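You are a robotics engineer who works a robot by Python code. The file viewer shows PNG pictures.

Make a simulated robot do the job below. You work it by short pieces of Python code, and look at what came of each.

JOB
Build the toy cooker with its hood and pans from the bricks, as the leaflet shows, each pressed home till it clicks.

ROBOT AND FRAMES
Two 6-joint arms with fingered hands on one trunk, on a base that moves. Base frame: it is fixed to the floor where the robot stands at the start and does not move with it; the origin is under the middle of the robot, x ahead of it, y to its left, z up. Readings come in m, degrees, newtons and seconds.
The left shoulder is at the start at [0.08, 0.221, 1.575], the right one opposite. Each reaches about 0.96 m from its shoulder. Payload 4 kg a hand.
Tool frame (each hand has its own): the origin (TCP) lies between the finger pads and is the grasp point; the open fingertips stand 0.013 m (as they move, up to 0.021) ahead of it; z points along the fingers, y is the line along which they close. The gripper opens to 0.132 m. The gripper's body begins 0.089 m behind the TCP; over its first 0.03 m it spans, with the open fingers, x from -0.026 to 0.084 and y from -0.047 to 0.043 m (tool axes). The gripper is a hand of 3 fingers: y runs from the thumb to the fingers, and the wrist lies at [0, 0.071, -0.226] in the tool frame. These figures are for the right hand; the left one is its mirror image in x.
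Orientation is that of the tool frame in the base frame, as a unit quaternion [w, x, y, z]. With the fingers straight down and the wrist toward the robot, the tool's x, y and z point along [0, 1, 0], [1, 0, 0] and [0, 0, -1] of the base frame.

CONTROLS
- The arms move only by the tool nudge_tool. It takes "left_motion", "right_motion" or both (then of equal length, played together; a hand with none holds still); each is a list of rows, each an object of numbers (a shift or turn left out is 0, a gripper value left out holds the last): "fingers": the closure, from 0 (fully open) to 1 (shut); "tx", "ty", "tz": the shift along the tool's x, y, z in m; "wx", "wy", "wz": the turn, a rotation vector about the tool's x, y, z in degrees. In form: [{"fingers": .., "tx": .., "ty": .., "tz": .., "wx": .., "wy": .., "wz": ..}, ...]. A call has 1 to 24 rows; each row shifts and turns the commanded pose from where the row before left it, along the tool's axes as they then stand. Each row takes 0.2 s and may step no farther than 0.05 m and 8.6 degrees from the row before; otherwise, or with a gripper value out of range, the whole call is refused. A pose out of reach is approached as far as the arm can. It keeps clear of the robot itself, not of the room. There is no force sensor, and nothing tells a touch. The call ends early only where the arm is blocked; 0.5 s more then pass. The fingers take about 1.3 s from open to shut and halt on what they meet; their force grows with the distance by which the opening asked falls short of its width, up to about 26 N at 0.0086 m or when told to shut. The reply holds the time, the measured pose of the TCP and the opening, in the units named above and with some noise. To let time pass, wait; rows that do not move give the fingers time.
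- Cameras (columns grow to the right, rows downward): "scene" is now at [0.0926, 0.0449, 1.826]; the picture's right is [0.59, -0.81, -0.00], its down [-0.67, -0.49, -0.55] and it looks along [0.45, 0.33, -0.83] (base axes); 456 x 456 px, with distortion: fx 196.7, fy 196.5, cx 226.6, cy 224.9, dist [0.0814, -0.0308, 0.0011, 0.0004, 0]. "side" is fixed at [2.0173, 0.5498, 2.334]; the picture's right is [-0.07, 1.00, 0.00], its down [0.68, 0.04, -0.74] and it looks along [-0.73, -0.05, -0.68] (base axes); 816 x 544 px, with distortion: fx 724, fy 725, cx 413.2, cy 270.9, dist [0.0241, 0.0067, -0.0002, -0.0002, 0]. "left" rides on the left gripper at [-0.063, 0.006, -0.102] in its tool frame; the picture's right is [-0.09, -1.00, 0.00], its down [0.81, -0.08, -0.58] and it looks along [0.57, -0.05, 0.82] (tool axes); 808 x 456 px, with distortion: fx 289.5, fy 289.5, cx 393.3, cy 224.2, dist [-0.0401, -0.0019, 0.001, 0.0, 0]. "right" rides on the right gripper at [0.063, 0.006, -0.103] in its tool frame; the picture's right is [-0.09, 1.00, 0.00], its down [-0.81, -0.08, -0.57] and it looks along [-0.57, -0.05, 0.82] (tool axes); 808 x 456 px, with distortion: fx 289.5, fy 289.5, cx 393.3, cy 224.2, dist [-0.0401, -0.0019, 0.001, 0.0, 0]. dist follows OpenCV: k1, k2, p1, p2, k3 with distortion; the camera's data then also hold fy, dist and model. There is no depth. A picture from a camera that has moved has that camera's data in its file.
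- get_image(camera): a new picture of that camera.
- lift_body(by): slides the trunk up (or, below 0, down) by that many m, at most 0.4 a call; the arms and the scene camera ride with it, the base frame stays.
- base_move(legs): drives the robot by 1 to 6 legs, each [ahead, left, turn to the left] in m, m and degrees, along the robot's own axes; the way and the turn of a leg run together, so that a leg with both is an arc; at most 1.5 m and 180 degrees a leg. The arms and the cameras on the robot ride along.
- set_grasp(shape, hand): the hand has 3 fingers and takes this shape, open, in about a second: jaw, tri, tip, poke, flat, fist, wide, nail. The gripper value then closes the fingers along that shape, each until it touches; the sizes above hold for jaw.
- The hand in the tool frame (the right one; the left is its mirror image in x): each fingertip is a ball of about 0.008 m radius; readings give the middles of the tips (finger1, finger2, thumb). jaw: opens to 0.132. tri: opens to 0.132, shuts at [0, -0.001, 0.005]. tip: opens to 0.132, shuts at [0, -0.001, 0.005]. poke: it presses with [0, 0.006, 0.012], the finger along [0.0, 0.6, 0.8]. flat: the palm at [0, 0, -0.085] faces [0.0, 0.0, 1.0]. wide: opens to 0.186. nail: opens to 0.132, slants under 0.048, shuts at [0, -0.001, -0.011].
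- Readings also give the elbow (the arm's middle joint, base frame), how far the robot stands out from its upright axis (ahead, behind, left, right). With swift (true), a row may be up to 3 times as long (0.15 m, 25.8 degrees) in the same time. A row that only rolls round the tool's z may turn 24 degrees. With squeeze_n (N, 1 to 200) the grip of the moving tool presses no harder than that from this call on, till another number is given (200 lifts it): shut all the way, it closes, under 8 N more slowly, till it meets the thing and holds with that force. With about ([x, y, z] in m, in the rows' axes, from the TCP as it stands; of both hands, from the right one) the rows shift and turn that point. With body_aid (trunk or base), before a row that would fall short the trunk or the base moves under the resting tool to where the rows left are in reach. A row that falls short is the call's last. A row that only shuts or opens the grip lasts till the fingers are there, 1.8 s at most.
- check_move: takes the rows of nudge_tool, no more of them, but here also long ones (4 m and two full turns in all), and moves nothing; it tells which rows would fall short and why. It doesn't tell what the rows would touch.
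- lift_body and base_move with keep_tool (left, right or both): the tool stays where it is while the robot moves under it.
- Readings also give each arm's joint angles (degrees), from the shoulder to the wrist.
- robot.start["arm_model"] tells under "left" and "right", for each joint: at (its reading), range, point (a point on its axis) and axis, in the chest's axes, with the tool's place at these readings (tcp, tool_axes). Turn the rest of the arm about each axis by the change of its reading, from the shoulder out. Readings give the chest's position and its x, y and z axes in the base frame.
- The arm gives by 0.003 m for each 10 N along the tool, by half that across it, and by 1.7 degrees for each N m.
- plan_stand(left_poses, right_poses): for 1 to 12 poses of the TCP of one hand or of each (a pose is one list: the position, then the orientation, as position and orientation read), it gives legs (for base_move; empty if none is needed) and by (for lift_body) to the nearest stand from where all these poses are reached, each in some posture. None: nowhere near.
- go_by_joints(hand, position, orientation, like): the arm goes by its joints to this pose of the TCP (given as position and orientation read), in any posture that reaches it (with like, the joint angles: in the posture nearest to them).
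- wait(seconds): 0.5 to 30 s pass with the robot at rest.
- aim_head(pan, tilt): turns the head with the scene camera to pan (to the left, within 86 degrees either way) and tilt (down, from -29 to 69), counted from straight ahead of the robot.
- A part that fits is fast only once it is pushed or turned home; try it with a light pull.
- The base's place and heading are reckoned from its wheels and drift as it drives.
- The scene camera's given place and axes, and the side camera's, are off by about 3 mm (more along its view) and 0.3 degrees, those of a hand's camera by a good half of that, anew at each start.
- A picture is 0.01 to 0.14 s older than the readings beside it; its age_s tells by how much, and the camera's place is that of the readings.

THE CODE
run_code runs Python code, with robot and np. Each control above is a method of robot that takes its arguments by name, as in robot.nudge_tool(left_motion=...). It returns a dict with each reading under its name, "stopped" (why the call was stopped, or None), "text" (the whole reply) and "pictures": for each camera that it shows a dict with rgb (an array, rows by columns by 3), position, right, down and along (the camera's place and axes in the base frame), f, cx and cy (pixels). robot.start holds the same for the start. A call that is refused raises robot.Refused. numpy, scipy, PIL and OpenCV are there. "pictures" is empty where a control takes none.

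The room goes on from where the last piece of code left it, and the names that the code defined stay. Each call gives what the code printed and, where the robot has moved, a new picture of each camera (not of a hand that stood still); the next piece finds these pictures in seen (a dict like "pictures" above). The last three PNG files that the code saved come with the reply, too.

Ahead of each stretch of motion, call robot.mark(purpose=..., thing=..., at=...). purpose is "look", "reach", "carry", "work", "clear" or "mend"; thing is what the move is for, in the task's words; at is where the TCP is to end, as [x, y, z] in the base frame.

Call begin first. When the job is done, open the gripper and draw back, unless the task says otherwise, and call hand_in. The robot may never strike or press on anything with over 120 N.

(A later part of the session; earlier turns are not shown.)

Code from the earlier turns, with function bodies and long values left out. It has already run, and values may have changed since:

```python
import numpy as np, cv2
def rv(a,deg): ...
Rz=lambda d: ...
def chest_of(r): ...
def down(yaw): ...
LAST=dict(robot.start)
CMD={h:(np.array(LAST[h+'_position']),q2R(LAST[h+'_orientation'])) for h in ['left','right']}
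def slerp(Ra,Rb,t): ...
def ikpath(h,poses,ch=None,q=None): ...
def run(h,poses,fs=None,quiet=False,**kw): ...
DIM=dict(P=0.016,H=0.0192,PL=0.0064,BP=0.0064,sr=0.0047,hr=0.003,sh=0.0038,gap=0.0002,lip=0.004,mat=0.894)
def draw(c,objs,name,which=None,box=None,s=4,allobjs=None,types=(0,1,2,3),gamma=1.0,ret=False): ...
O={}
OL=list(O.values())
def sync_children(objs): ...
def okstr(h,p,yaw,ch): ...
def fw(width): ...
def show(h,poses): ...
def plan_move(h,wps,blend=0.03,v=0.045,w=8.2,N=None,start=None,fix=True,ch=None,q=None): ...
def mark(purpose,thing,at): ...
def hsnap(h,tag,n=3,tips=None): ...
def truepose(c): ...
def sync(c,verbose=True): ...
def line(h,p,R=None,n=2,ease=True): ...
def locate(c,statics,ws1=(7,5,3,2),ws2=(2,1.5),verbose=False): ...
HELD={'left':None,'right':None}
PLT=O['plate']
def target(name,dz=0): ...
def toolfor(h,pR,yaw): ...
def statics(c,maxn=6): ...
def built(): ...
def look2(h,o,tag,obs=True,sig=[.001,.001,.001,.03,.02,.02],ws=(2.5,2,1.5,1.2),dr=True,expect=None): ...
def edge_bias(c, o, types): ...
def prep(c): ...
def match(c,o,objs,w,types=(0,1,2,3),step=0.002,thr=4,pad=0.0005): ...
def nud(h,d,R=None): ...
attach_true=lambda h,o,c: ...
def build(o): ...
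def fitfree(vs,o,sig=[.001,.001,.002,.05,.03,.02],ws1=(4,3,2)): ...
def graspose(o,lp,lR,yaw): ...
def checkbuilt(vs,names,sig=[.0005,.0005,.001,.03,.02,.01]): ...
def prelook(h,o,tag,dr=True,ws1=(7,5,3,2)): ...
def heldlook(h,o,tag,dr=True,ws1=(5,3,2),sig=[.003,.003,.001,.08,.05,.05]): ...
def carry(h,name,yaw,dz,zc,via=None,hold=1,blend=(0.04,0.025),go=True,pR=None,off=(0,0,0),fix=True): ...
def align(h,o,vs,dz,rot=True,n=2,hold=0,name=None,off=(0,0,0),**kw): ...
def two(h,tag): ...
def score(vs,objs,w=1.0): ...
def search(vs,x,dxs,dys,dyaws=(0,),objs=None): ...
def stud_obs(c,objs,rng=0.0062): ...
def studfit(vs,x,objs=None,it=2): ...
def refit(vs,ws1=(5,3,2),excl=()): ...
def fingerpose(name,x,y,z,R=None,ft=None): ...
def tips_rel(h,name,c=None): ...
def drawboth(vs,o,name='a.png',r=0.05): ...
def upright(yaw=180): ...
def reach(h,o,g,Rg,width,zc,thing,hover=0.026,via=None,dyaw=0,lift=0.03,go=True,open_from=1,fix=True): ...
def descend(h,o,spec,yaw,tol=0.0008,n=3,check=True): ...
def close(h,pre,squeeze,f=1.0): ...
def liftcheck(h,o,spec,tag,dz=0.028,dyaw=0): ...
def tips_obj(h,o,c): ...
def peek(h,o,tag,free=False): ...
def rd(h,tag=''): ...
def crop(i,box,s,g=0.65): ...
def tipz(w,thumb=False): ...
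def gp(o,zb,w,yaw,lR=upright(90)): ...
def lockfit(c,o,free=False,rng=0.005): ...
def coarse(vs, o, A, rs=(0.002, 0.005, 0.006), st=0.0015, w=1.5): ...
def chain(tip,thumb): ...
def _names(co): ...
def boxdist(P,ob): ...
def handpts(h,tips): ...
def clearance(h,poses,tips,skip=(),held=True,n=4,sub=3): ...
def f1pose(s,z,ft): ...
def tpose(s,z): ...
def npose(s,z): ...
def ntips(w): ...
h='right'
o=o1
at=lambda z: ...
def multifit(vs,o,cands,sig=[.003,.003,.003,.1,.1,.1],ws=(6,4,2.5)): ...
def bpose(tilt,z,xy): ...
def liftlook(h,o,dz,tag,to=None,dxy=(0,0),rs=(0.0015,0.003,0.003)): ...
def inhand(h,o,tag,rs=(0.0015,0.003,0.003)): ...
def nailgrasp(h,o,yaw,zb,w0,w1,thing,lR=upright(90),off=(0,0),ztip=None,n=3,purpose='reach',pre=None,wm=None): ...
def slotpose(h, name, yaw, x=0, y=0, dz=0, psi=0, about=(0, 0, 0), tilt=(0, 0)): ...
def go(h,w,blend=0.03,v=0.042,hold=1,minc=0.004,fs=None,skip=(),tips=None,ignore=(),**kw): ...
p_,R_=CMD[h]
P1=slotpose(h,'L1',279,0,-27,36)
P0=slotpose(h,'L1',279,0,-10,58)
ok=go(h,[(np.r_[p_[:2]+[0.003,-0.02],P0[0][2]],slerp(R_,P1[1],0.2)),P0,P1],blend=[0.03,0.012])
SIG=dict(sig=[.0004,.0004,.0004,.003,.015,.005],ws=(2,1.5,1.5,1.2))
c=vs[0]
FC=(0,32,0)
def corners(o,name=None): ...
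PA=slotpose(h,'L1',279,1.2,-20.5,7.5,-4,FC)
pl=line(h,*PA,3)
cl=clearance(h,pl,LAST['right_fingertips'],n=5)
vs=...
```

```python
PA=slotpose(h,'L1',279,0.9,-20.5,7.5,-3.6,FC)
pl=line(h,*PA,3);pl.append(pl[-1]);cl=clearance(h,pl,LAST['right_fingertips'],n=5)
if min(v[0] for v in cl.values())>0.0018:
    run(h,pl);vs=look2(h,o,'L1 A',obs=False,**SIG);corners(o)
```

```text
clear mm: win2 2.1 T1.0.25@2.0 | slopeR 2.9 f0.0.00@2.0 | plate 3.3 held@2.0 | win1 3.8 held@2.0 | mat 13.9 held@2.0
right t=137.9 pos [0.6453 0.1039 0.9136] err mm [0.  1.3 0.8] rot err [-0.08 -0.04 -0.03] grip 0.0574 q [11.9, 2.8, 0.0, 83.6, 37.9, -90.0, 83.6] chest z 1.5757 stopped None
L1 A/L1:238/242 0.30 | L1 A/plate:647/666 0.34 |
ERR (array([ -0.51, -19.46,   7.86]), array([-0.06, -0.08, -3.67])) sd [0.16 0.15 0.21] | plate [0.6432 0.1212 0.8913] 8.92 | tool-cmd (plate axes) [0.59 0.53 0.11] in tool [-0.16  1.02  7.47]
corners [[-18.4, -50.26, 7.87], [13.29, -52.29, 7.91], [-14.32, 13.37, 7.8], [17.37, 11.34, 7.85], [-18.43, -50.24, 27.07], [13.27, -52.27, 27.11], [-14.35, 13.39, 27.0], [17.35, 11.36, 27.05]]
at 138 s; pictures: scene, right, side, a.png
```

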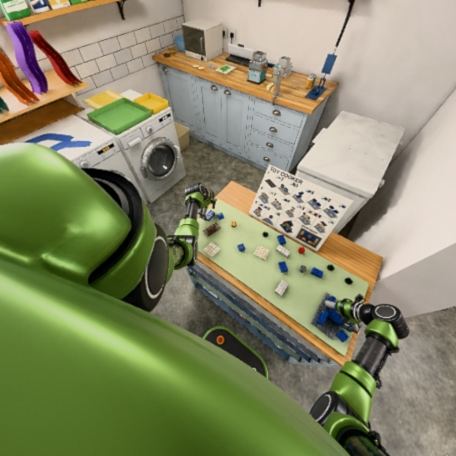

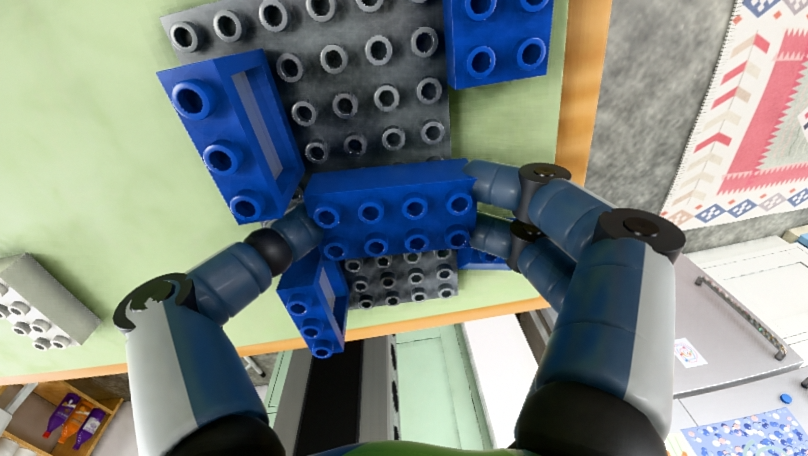

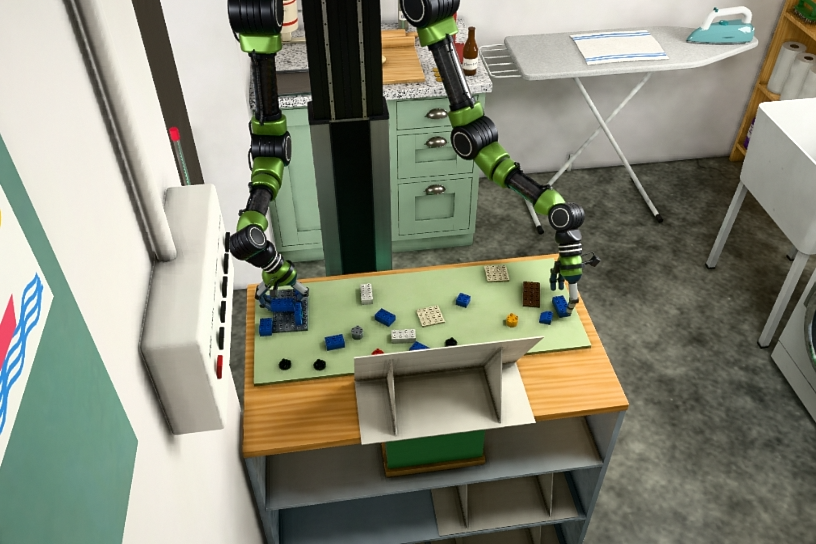

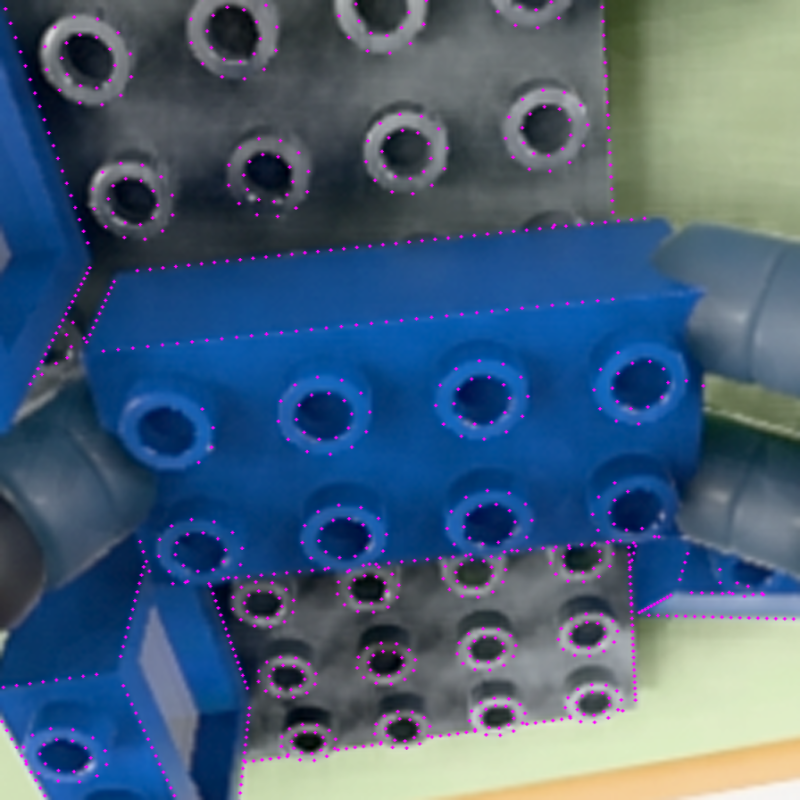

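```python
c=vs[0];attach_true(h,o,c);sync(c,False)
S=lambda x,y,dz,psi:slotpose(h,'L1',279,x,y,dz,psi,FC)
pl=[S(1.3,-17,7.2,-3.7),S(1.2,-15.6,7,-3.7),S(1.0,-15.6,7,-3.7),S(-0.5,-15.6,7,-3.7),S(-0.55,-15.3,7,-3.7),S(-0.55,-13,7,-2.5),S(-0.5,-10,6.8,-0.8),S(-0.5,-7,6.5,0)]
run(h,pl)
vs=look2(h,o,'L1 in',obs=False,**SIG);corners(o);
```

```text
right t=139.9 pos [0.6445 0.1147 0.9129] err mm [ 0.7 -0.8  1.3] rot err [-0.26  0.1  -0.03] grip 0.0574 q [10.0, 3.1, 0.0, 83.1, 37.6, -91.0, 82.2] chest z 1.5757 stopped None
L1 in/L1:217/223 0.31 | L1 in/plate:607/631 0.37 |
ERR (array([-0.37, -7.4 ,  6.97]), array([-0.17, -0.04,  0.04])) sd [0.19 0.17 0.24] | plate [0.6426 0.1212 0.8913] 8.86 | tool-cmd (plate axes) [-0.68 -0.24  0.29] in tool [-0.02  1.03  7.3 ]
corners [[-16.23, -39.29, 7.05], [15.53, -39.26, 7.07], [-16.28, 24.47, 6.86], [15.48, 24.49, 6.88], [-16.24, -39.23, 26.25], [15.52, -39.21, 26.27], [-16.29, 24.53, 26.06], [15.47, 24.55, 26.08]]
at 140 s; pictures: scene, right, side, a.png
```

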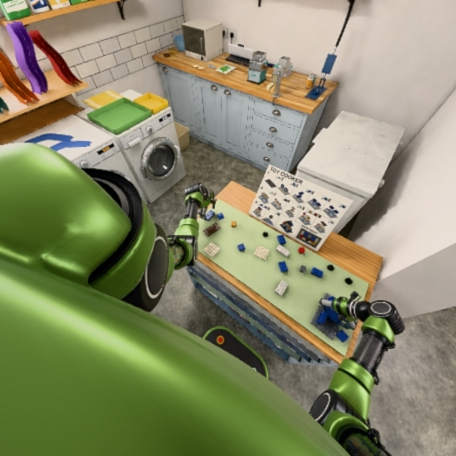

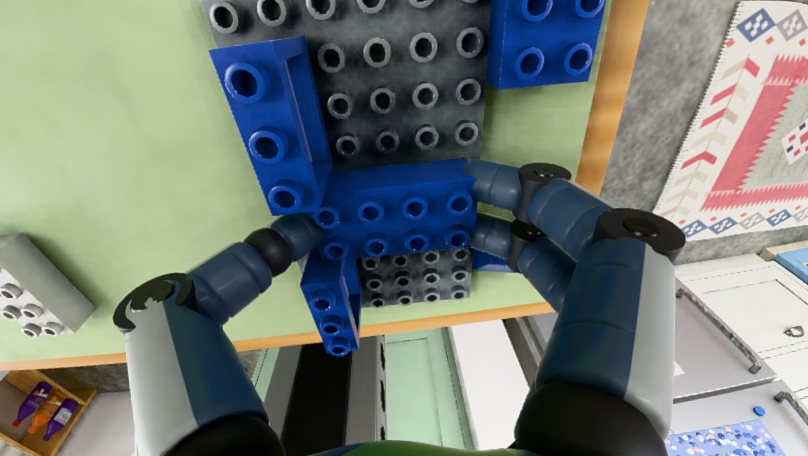

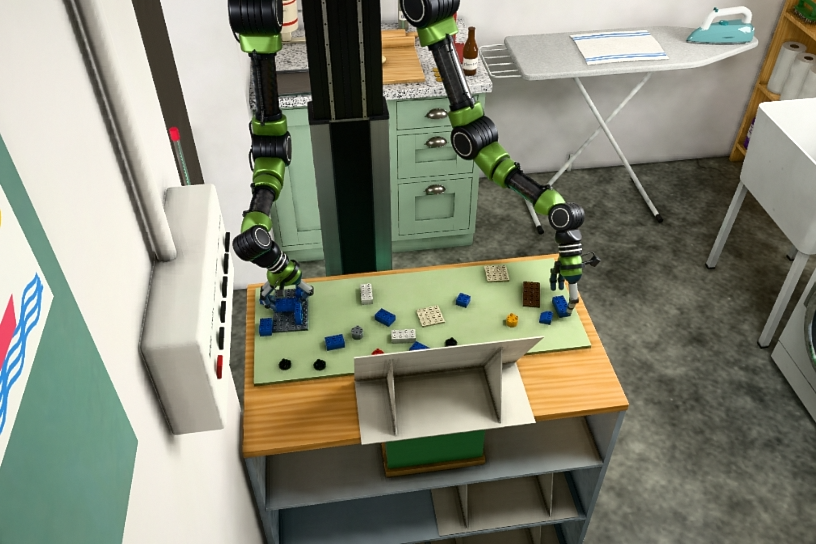

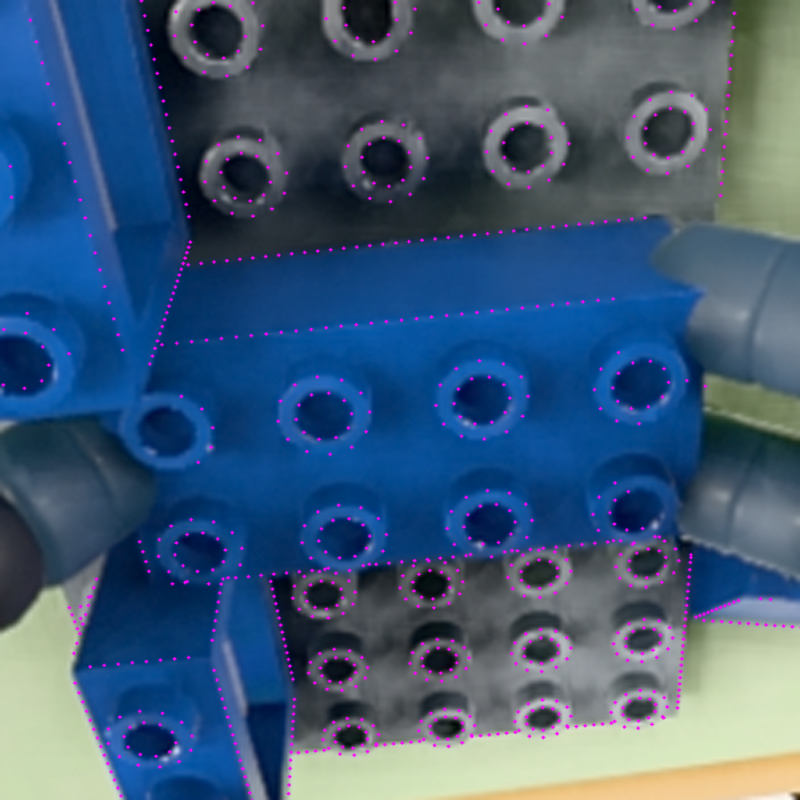

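```python
c=vs[0];attach_true(h,o,c);sync(c,False)
run(h,[S(-0.2,-3,6.2,0),S(-0.1,0,5.6,0),S(-0.1,0,5.5,0)])
vs=look2(h,o,'L1 over',obs=False,**SIG);corners(o);
```

```text
right t=140.7 pos [0.643  0.1244 0.9118] err mm [0.7 1.9 1.4] rot err [-0.25  0.07  0.04] grip 0.0574 q [8.8, 3.1, 0.0, 82.8, 37.7, -90.0, 83.0] chest z 1.5757 stopped None
L1 over/L1:210/213 0.28 | L1 over/plate:623/644 0.35 |
ERR (array([0.26, 0.33, 5.35]), array([-0.34,  0.02,  0.04])) sd [0.3  0.28 0.25] | plate [0.6422 0.1214 0.8913] 8.81 | tool-cmd (plate axes) [-0.15  0.68 -0.41] in tool [0.12 1.07 7.04]
corners [[-15.59, -31.56, 5.54], [16.17, -31.53, 5.53], [-15.64, 32.2, 5.17], [16.12, 32.23, 5.16], [-15.58, -31.45, 24.74], [16.18, -31.42, 24.73], [-15.63, 32.31, 24.37], [16.12, 32.34, 24.36]]
at 141 s; pictures: scene, right, side, a.png
```

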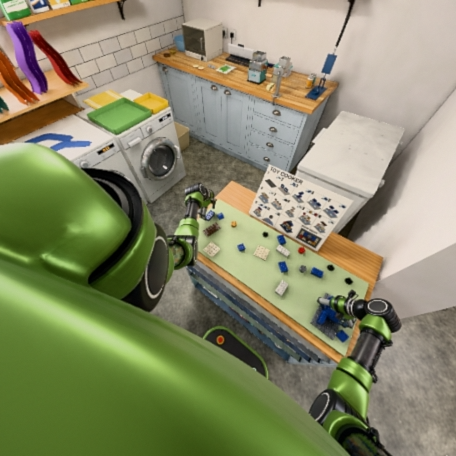

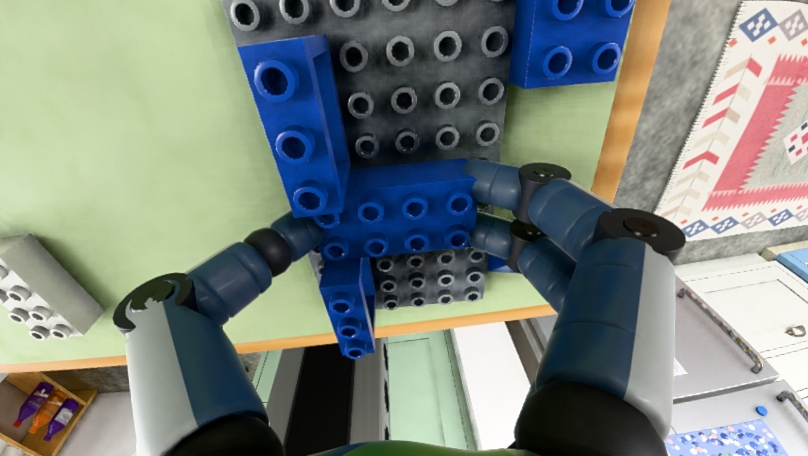

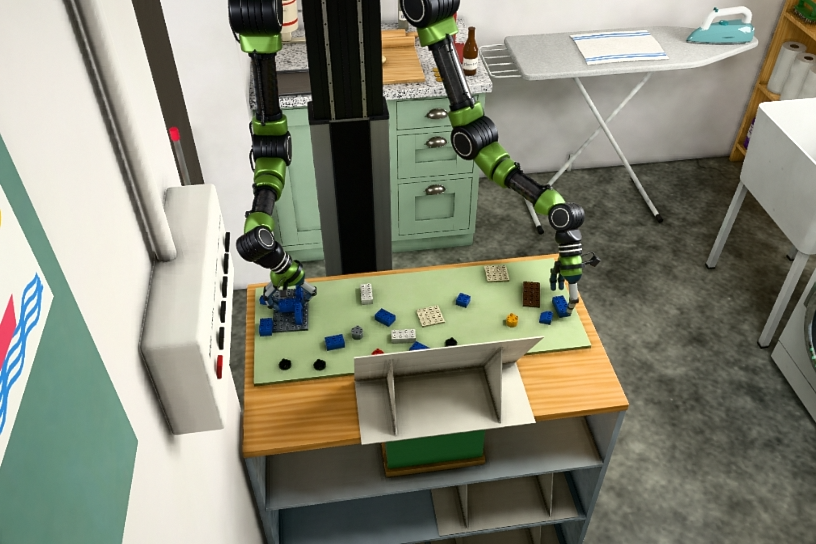

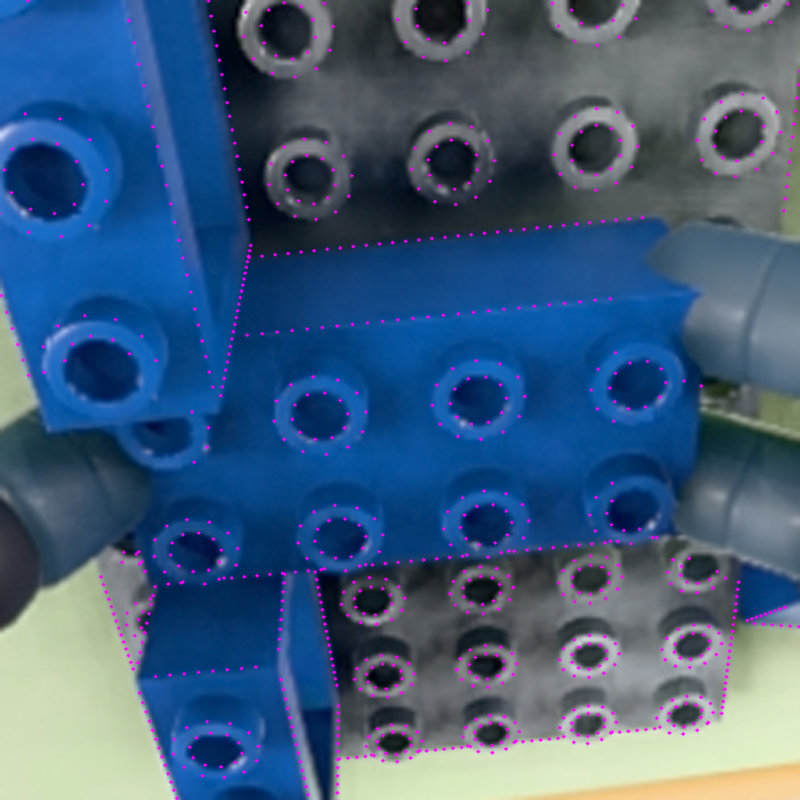

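```python
c=vs[0];attach_true(h,o,c);sync(c,False)
mark('work','long blue 2x4 brick',S(0,0,0,0)[0])
run(h,[S(0.1,0,3.6,0),S(0.1,0,2,0),S(0.1,0,0.8,0)])
vs=look2(h,o,'L1 set',obs=False,sig=[.0004,.0004,.0015,.01,.02,.005],ws=(2.5,2,1.5,1.2));corners(o);rd(h)
```

```text
right t=141.9 pos [0.644  0.1221 0.9093] err mm [ 2.1 -0.6  3.8] rot err [0.32 0.02 0.1 ] grip 0.0551 q [9.3, 3.3, 0.0, 82.1, 38.3, -90.0, 82.3] chest z 1.5755 stopped None
L1 set/L1:209/214 0.28 | L1 set/plate:623/642 0.33 |
ERR (array([0.23, 0.21, 3.23]), array([-0.07,  0.38,  0.22])) sd [0.23 0.17 0.28] | plate [0.6425 0.1213 0.8913] 8.7 | tool-cmd (plate axes) [0.48 0.17 3.02] in tool [0.04 1.2  7.63]
corners [[-15.52, -31.73, 3.37], [16.24, -31.61, 3.16], [-15.77, 32.03, 3.29], [15.99, 32.15, 3.08], [-15.4, -31.71, 22.57], [16.36, -31.59, 22.36], [-15.64, 32.05, 22.49], [16.12, 32.17, 22.28]]
 t 141.90 w 55.1 err(tool) [ 2.   1.  -3.8] z above mat 18.0 [[12.4, 35.5, -5.4], [-11.9, 36.0, -6.1], [0.0, -32.2, -8.7]]
at 142 s; pictures: scene, side, a.png
```

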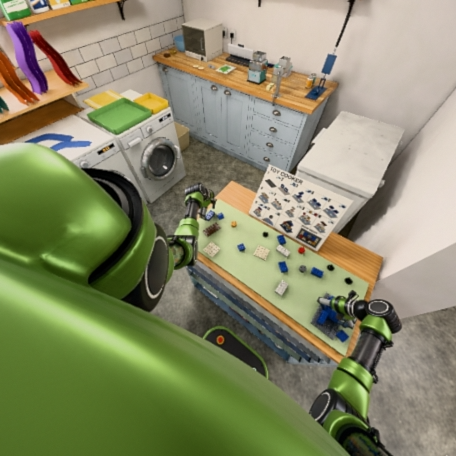

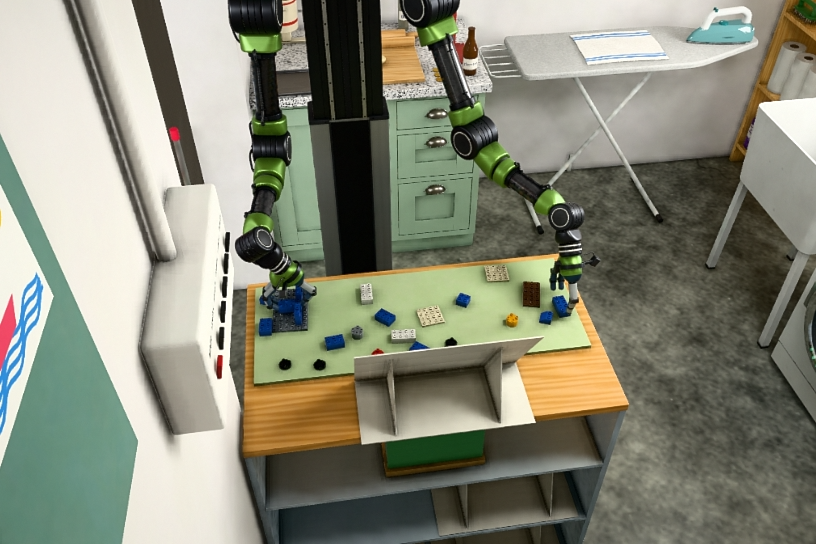

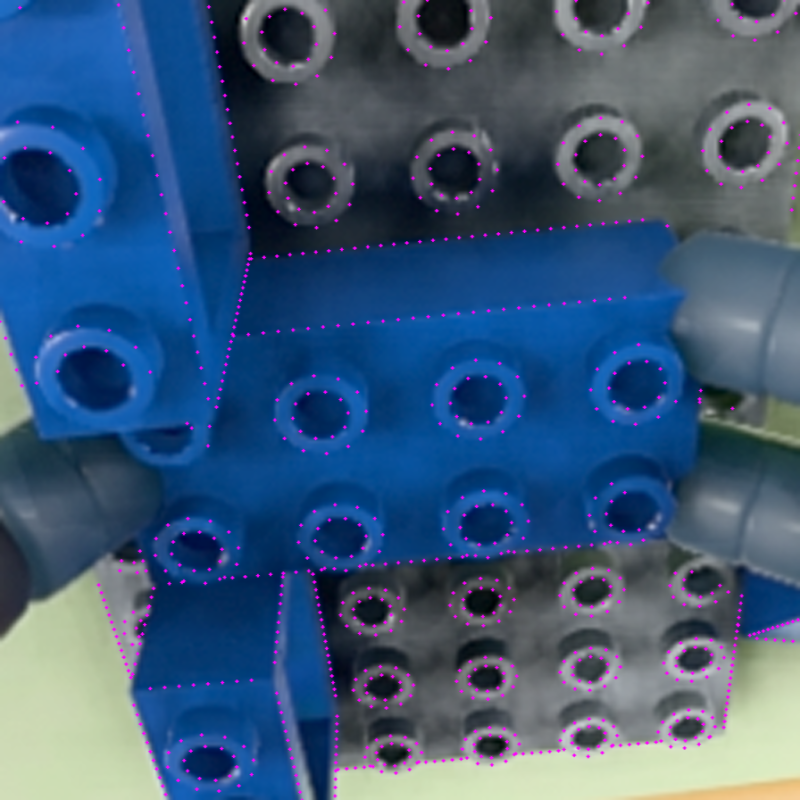

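```python
HELD[h]=None;o.state='built';o.parent=None
Rp=down(PLT.yaw+270)
def ballpose(name,x,y,z,R,w=0.072,tip=None):
    # tool pose with the middle between the two fingers' tips at (x,y,z) mm from the slot
    ft=np.array([0,w/2+0.008,tipz(w)]) if tip is None else tip
    return (target(name)[0]+PLT.R@np.array([x,y,z])/1000-R@ft,R)
p_,R_=CMD[h]
pl=[(p_+[0,0,z],R_) for z in (0.0045,0.009,0.0145,0.026)];fs=[fw(0.058),fw(0.065),fw(0.072),None]
pl+=[ballpose('L1',0,-38,42,Rp),ballpose('L1',0,-20,44,Rp),ballpose('L1',0,-6,42,Rp),ballpose('L1',0,-4.5,38.5,Rp)];fs+=[None]*4
pr=[ballpose('L1',0,-4.5,z,Rp) for z in (36,33.5,31,28.5,26.4,26.4)]
clearance(h,pl[2:]+pr,ntips(0.072),skip=(o,),n=5);print(ikpath(h,pl+pr)[1].max())
run(h,pl+pr,fs+[None]*len(pr));rd(h,'pressed')
build(o);vs=[hsnap(h,'L1 pressed')];refit(vs);checkbuilt(vs,['L1','win1','win2']);tips_rel(h,'L1',vs[0]);print('tool-cmd',(PLT.R.T@(truepose(vs[0])[0]-CMD[h][0])*1000).round(1));drawboth(vs,o,r=0.07)
```

```text
clear mm: plate 3.5 T0.0.00@0.0 | slopeR 9.7 f0.0.00@0.0 | win1 12.1 T0.0.00@0.0 | win2 12.4 T0.0.00@0.0 | mat 14.1 T0.0.00@0.0
1.1928037624672496e-06
right t=144.8 pos [0.6373 0.1598 0.9361] err mm [ 0.8 -0.6  7.3] rot err [-0.59  0.19 -0.1 ] grip 0.0718 q [4.3, 2.6, 0.0, 87.0, 39.4, -90.4, 89.1] chest z 1.5743 stopped None
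pressed t 144.80 w 71.8 err(tool) [ 0.7  0.8 -7.3] z above mat 44.8 [[12.6, 44.8, 5.2], [-12.9, 45.5, 5.5], [0.1, -45.0, 4.7]]
plate [0.6422 0.1222 0.8913] 8.72 score 0.79
check L1 (array([ 0.03, -0.04,  0.01]), array([0.03, 0.18, 0.06])) sd z 0.52
check win1 (array([ 0.04, -0.12, -0.03]), array([-0.24, -0.05, -0.19])) sd z 0.39
check win2 (array([ 0.01, -0.18,  0.59]), array([ 0.17,  0.08, -0.54])) sd z 0.36
tips rel slot [array([12.8, -6.7, 31.7]), array([-12.7,  -7.3,  31.5]), array([ 0.6, 83.2, 31.3])]
tool-cmd [ 0.2 -0.3  5.4]
at 145 s; pictures: scene, right, side, a.png
```

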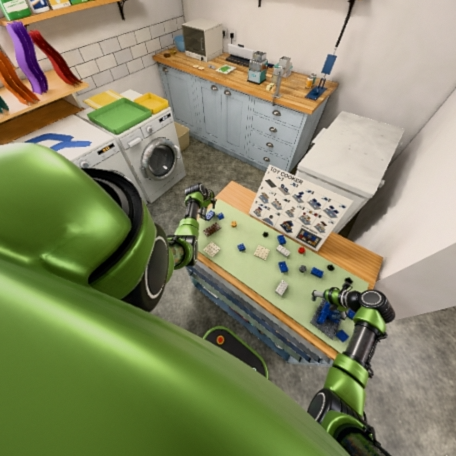

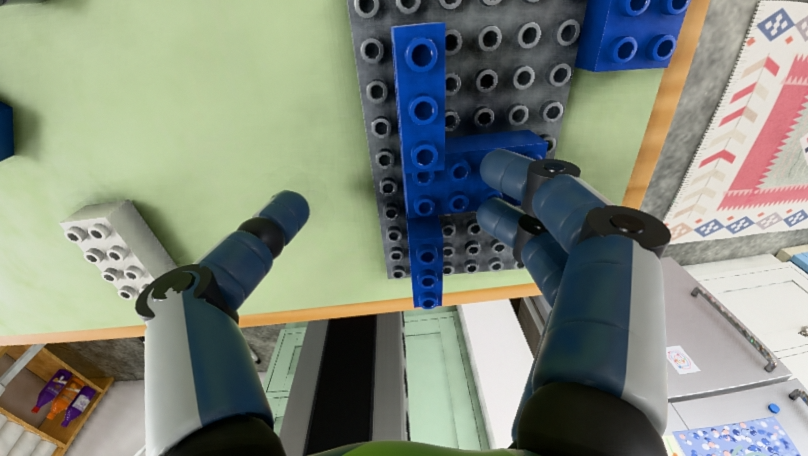

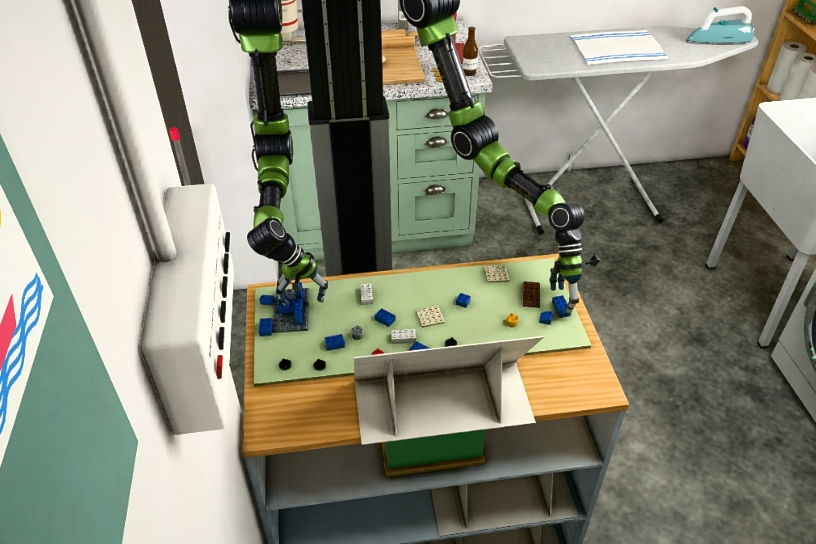

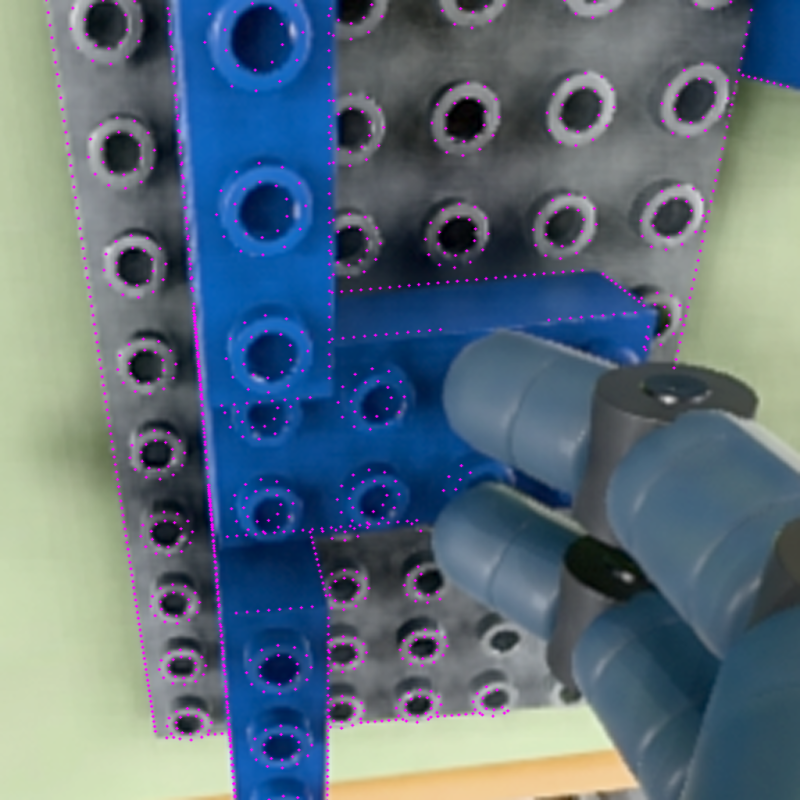

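```python
p_,R_=CMD[h];d=np.array([-0.007,0.075,0]);pe=p_+[0,0,0.003]
pl=[(pe,R_)]+[(pe+d*t,R_) for t in (0.06,0.2,0.38,0.58,0.78,0.93,1.0,1.0)]+[(pe+d+[0,0,z],R_) for z in (0.006,0.016)]
print(ikpath(h,pl)[1].max());clearance(h,pl,ntips(0.072),skip=tuple(built()))
mark('work','baseplate',pe+d);run(h,pl)
PLT.p=PLT.p+d;sync_children(OL)
vs=[hsnap(h,'slid')];vs[0]['st']=statics(vs[0],7);locate(vs[0],vs[0]['st']);search(vs,PLT,[0],[0,-4,-8,-12],(-3,0,3),built());refit(vs);checkbuilt(vs,['L1','win1','win2']);tips_rel(h,'L1',vs[0]);sync(vs[0])
draw(vs[0],OL,'a.png',s=2,box=(0,0,808,456),gamma=0.8)
```

```text
8.366657492471191e-07
clear mm: mat 27.3 T0.0.00@0.0 | wh1 29.8 T0.0.00@7.0 | slopeR 45.5 f0.0.75@0.0 | b1 45.7 f0.0.00@0.0
right t=147.5 pos [0.6282 0.2341 0.9499] err mm [-1.3 -1.3  2.1] rot err [0.21 0.25 0.01] grip 0.0722 q [-5.9, 3.4, 0.0, 88.4, 39.9, -85.6, 98.2] chest z 1.5755 stopped None
search plate 0.37 [0.636  0.1928 0.8913] 5.3
plate [0.6318 0.194  0.8913] 1.71 score 0.29
check L1 (array([-0.11, -0.04, -0.01]), array([ 0.47, -0.25, -0.04])) sd z 0.71
check win1 (array([-0.03,  0.02,  0.24]), array([-0.29,  0.33,  0.06])) sd z 0.63
check win2 (array([ 0.05, -0.05,  0.19]), array([-0.11,  0.08, -0.03])) sd z 0.77
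tips rel slot [array([14. , -0.8, 45.3]), array([-8.8, -4.3, 45.5]), array([-7.8, 85.5, 46.6])]
true-cmd mm [-1.29 -0.66  0.86] deg [ 0.34  0.33 -0.04] | true-meas [-0.01  0.61 -1.28]
at 148 s; pictures: scene, right, side, a.png
```

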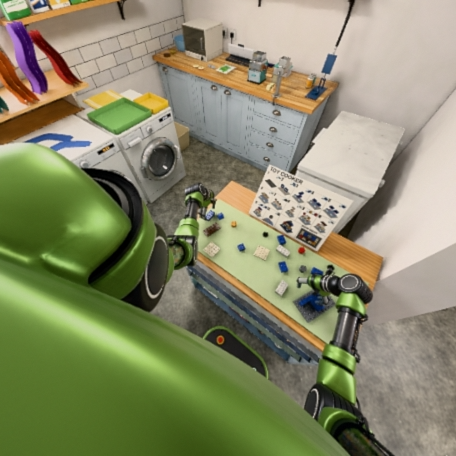

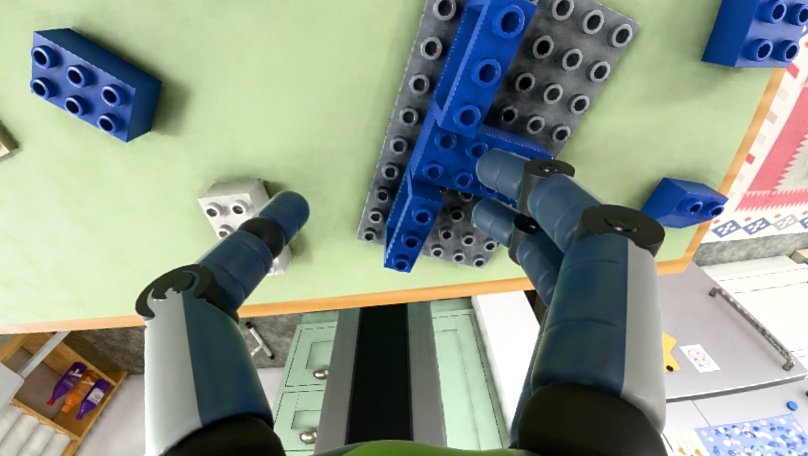

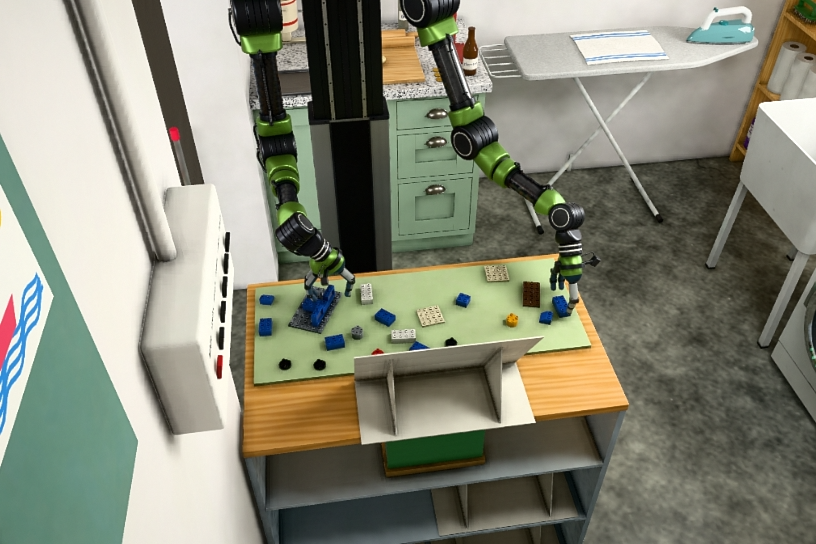

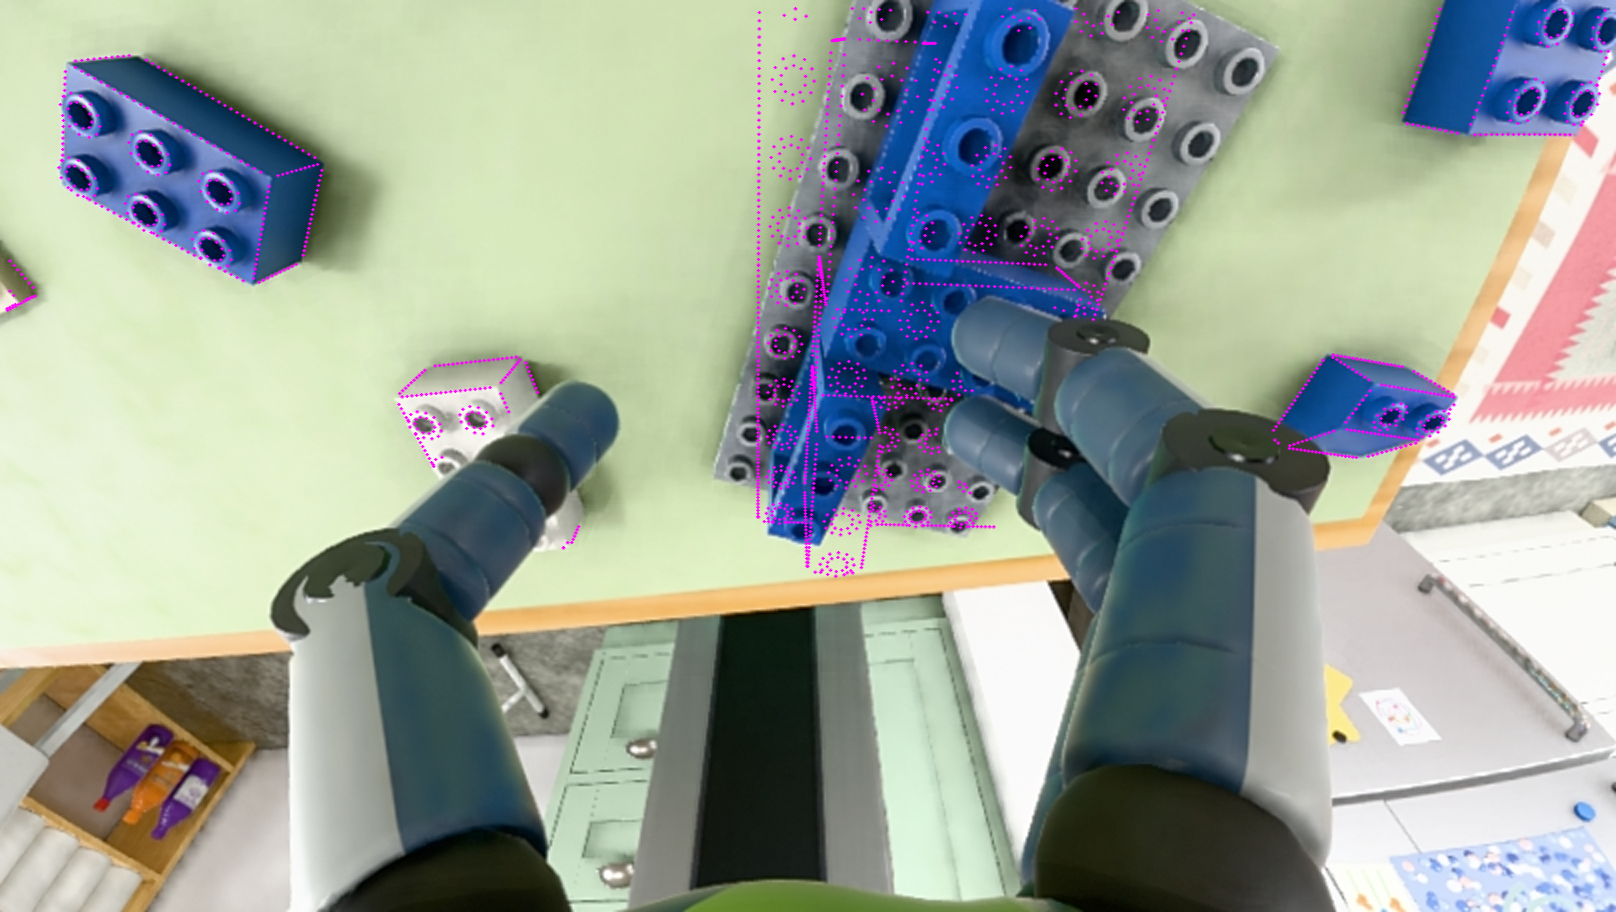

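```python
PLT.p=np.array([0.633,0.188,DIM['mat']]);PLT.R=Rz(-13);sync_children(OL)
search(vs,PLT,[-4,0,4],[-5,0,5],(-3,0,3),built());refit(vs);checkbuilt(vs,['L1','win1','win2']);tips_rel(h,'L1',vs[0])
draw(vs[0],OL,'a.png',s=3,box=(300,0,700,300),gamma=0.8)
ch=chest_of(LAST)
for hh in('left','right'):
    for z in (0.012,0.09): print(hh,' '.join(okstr(hh,PLT.p+[0,0,z],PLT.yaw+y,ch) for y in (0,90,180,270)))
for n in('b1','b2','b3','b4','slopeR','wh1','wh2','cream1','grey'):
    x=O[n];print(n,x.p[:2].round(3),round(x.yaw),' R:',' '.join(okstr('right',x.p+[0,0,0.005],x.yaw+y,ch) for y in (0,90,180,270)),' L:',' '.join(okstr('left',x.p+[0,0,0.005],x.yaw+y,ch) for y in (0,90,180,270)))
```

```text
search plate 0.56 [0.6354 0.1912 0.8913] -12.7
plate [0.6358 0.1902 0.8913] -13.69 score 0.72
check L1 (array([-0.11, -0.38,  0.38]), array([ 0.06,  0.05, -0.17])) sd z 0.55
check win1 (array([-0.06,  0.16, -0.02]), array([ 0.2 ,  0.12, -0.23])) sd z 0.42
check win2 (array([-0.01,  0.03, -0.05]), array([ 0.72, -0.05, -0.26])) sd z 0.43
tips rel slot [array([ 8.9,  5.8, 45.3]), array([-12.2,  -3.6,  45.5]), array([-35.1,  83.2,  46.5])]
left  346[ 22,-103,  13]X   76[ 41, -70,  85]   166[ 60, -41,-150]   256[ 23, -84, -56]X
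left  346[ 15,-105,  14]    76[ 63, -82,  96]   166[ 77, -55,-156]   256[ 49, -99, -67] 
right  346[ 63,-114,  33]    76[ 67,-107, -49]   166[ 87, -56,-127]   256[ 84, -68, 107] 
right  346[ 80,-115,  39]X   76[ 83,-115, -57]X  166[101, -68,-134]   256[ 98, -79, 115] 
b1 [0.717 0.068] 9  R:    9[ 38,-109,  -4]    99[ 63, -83, -80]   189[ 79, -42, 170]   279[ 60, -89,  71]   L:    9[ 22, -98,  37]X   99[ 22, -43, 112]X  189[ 22, -43,-112]X  279[ 22, -98, -37]X
b2 [0.76  0.261] 109  R:  108[  8, -71, -58]X  198[ 58, -37,-170]   288[ 27, -72,  71]    18[ 31,-106,   4]X  L:  108[ 22, -48,  98]X  198[ 25, -40,-114]X  288[ 22, -94, -42]X   18[ 22,-100,  31]X
b3 [0.662 0.385] 58  R:   58[  2, -92, -12]X  148[ 46, -70, -86]   238[ 62, -42, 148]   328[ 12, -79,  51]X  L:   58[ 37, -91,  54]   148[ 68, -45, 143]   238[ 57, -71, -92]   328[  2, -90, -15]X
b4 [0.776 0.488] 59  R:   59[ 22,-105, -15]X  149[ 22, -61, -87]X  239[ 24, -29, 150]X  329[ 22, -85,  58]X  L:   59[ 22, -91,  46]X  149[ 23, -35, 116]   239[ 22, -52, -92]X  329[ 22,-101, -26]X
slopeR [0.609 0.048] 176  R:  175[ 96, -43,-169]   265[ 85, -88,  81]   355[ 72,-115,   5]X   85[ 83, -95, -72]   L:  175[ 12, -36,-101]X  265[ 22, -94, -41]X  355[ 21, -99,  31]X   85[ 21, -47,  97]X
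wh1 [0.575 0.324] 10  R:    9[ 55,-112,  29]    99[ 61,-104, -51]   189[ 83, -53,-130]   279[ 78, -69, 103]   L:    9[ 52,-111,  26]    99[ 76, -70, 100]   189[ 82, -51,-134]   279[ 60,-102, -53] 
wh2 [0.728 0.44 ] 96  R:   96[ 22, -92, -45]X  186[ 10, -32,-106]X  276[ 22, -51,  94]X    6[ 22,-101,  27]X  L:   96[ 15, -65,  70]   186[ 53, -36,-162]   276[ 22, -79, -61]X    6[ 28,-106,   8]X
cream1 [0.643 0.508] 19  R:   19[ 22,-101,  25]X  109[ 22, -91, -47]X  199[ 28, -36,-120]   289[ 22, -53,  90]X  L:   19[ 27,-103,  12]   109[ 62, -77,  87]   199[ 74, -44,-154]   289[ 50, -92, -62] 
grey [0.724 0.317] 44  R:   43[ 10, -96,  -9]X  133[ 38, -71, -80]   223[ 59, -39, 156]   313[ 17, -79,  56]X  L:   43[ 22, -90,  46]X  133[ 44, -42, 126]   223[ 29, -55, -91]   313[ 22,-101, -25]X
at 148 s; pictures: a.png
```

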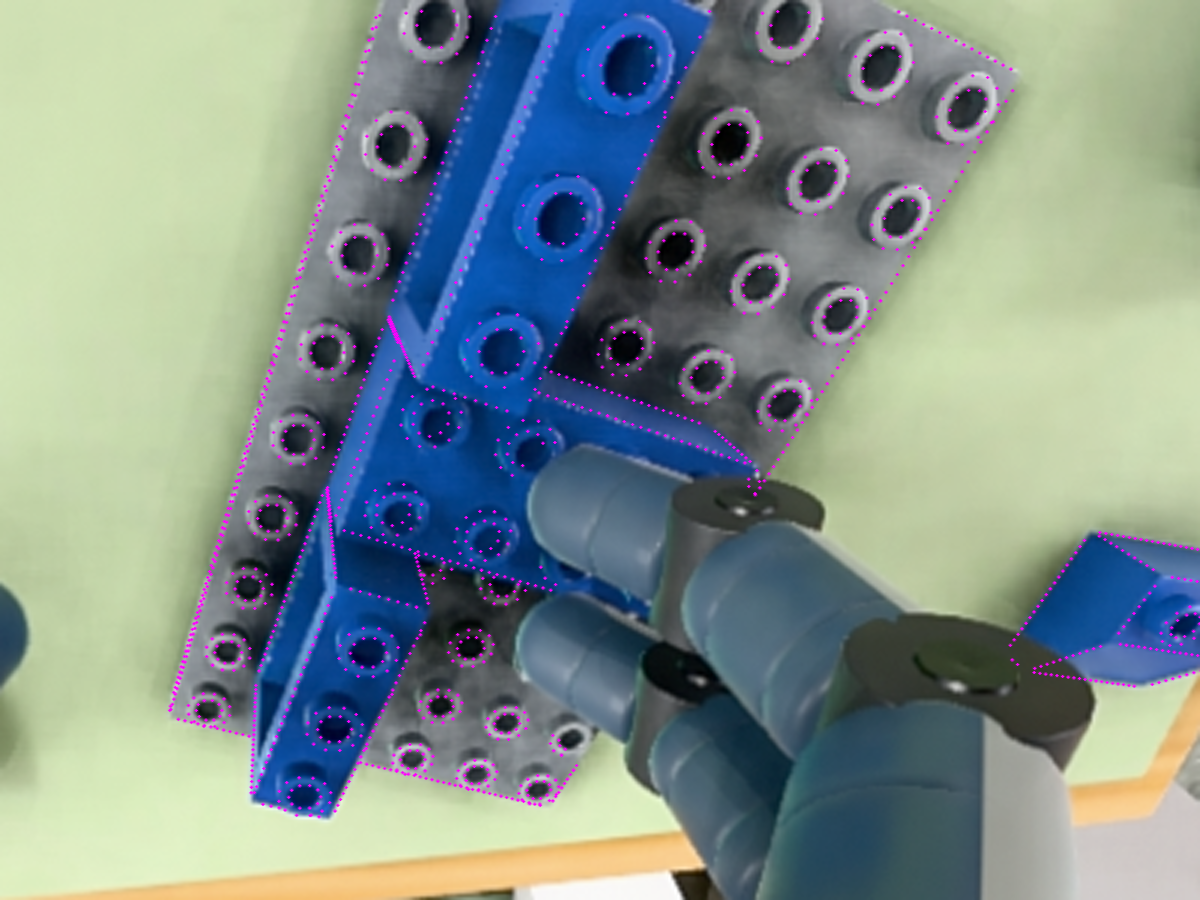

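```python
h='left';o=O['L2']
c=prelook(h,o,'L2 pre',dr=False)
nailgrasp(h,o,195,0.0130,0.069,0.050,'second long blue 2x4 brick',ztip=-0.006)
o.p=o.p+CMD[h][1][:,1]*0.002
c=liftlook(h,o,0.026,'L2 lifted',('second long blue 2x4 brick',target('L2',0.006)[0]),rs=(0.0015,0.003,0.0045))
```

```text
L2 pre/L2:306/317 0.18 |
L2 [0.589  0.868  0.8913] yaw 15.26 moved mm [-0.2 -0.1 -0. ] deg 0.1 dl [-0.4 -0.4  0.4  0.6  0.2  0.6]
true-cmd mm [-2.38  1.05  0.39] deg [-0.26 -0.21  0.13] | true-meas [-0.2  -0.68  0.06]
clear mm: mat 4.3 T0.0.00@2.0 | brown 24.7 f0.0.00@2.0 | slopeL 30.6 T0.0.00@2.0
clear mm: mat 3.8 T0.0.00@0.0 | brown 23.2 f0.0.75@0.0 | slopeL 27.3 T0.0.00@0.0
closed t 149.90 w 59.0 err(tool) [ 2.3  0.4 -1.8] z above mat 8.8 [[-12.3, 36.4, -3.2], [12.1, 36.0, -2.8], [-0.5, -31.6, -5.3]]
lifted t 151.10 w 57.3 err(tool) [1.7 2.9 0.4] z above mat 32.6 [[-12.0, 35.4, -4.0], [12.0, 34.2, -4.1], [0.1, -33.5, -7.1]]
L2 lifted/L2:232/235 0.27 |
L2 in tool mm [-1.42  1.43  7.37] z-axis tilt [0.94 1.98] yaw -89.84
score 0.72 above mat 25.1
tips in brick frame [array([-33.6,  10.7,  12.4]), array([-32.3, -13.3,  12.8]), array([35.4, -1.2, 13.3])] tool-cmd [0. 0. 0.]
at 151 s; pictures: scene, left, side, a.png
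```

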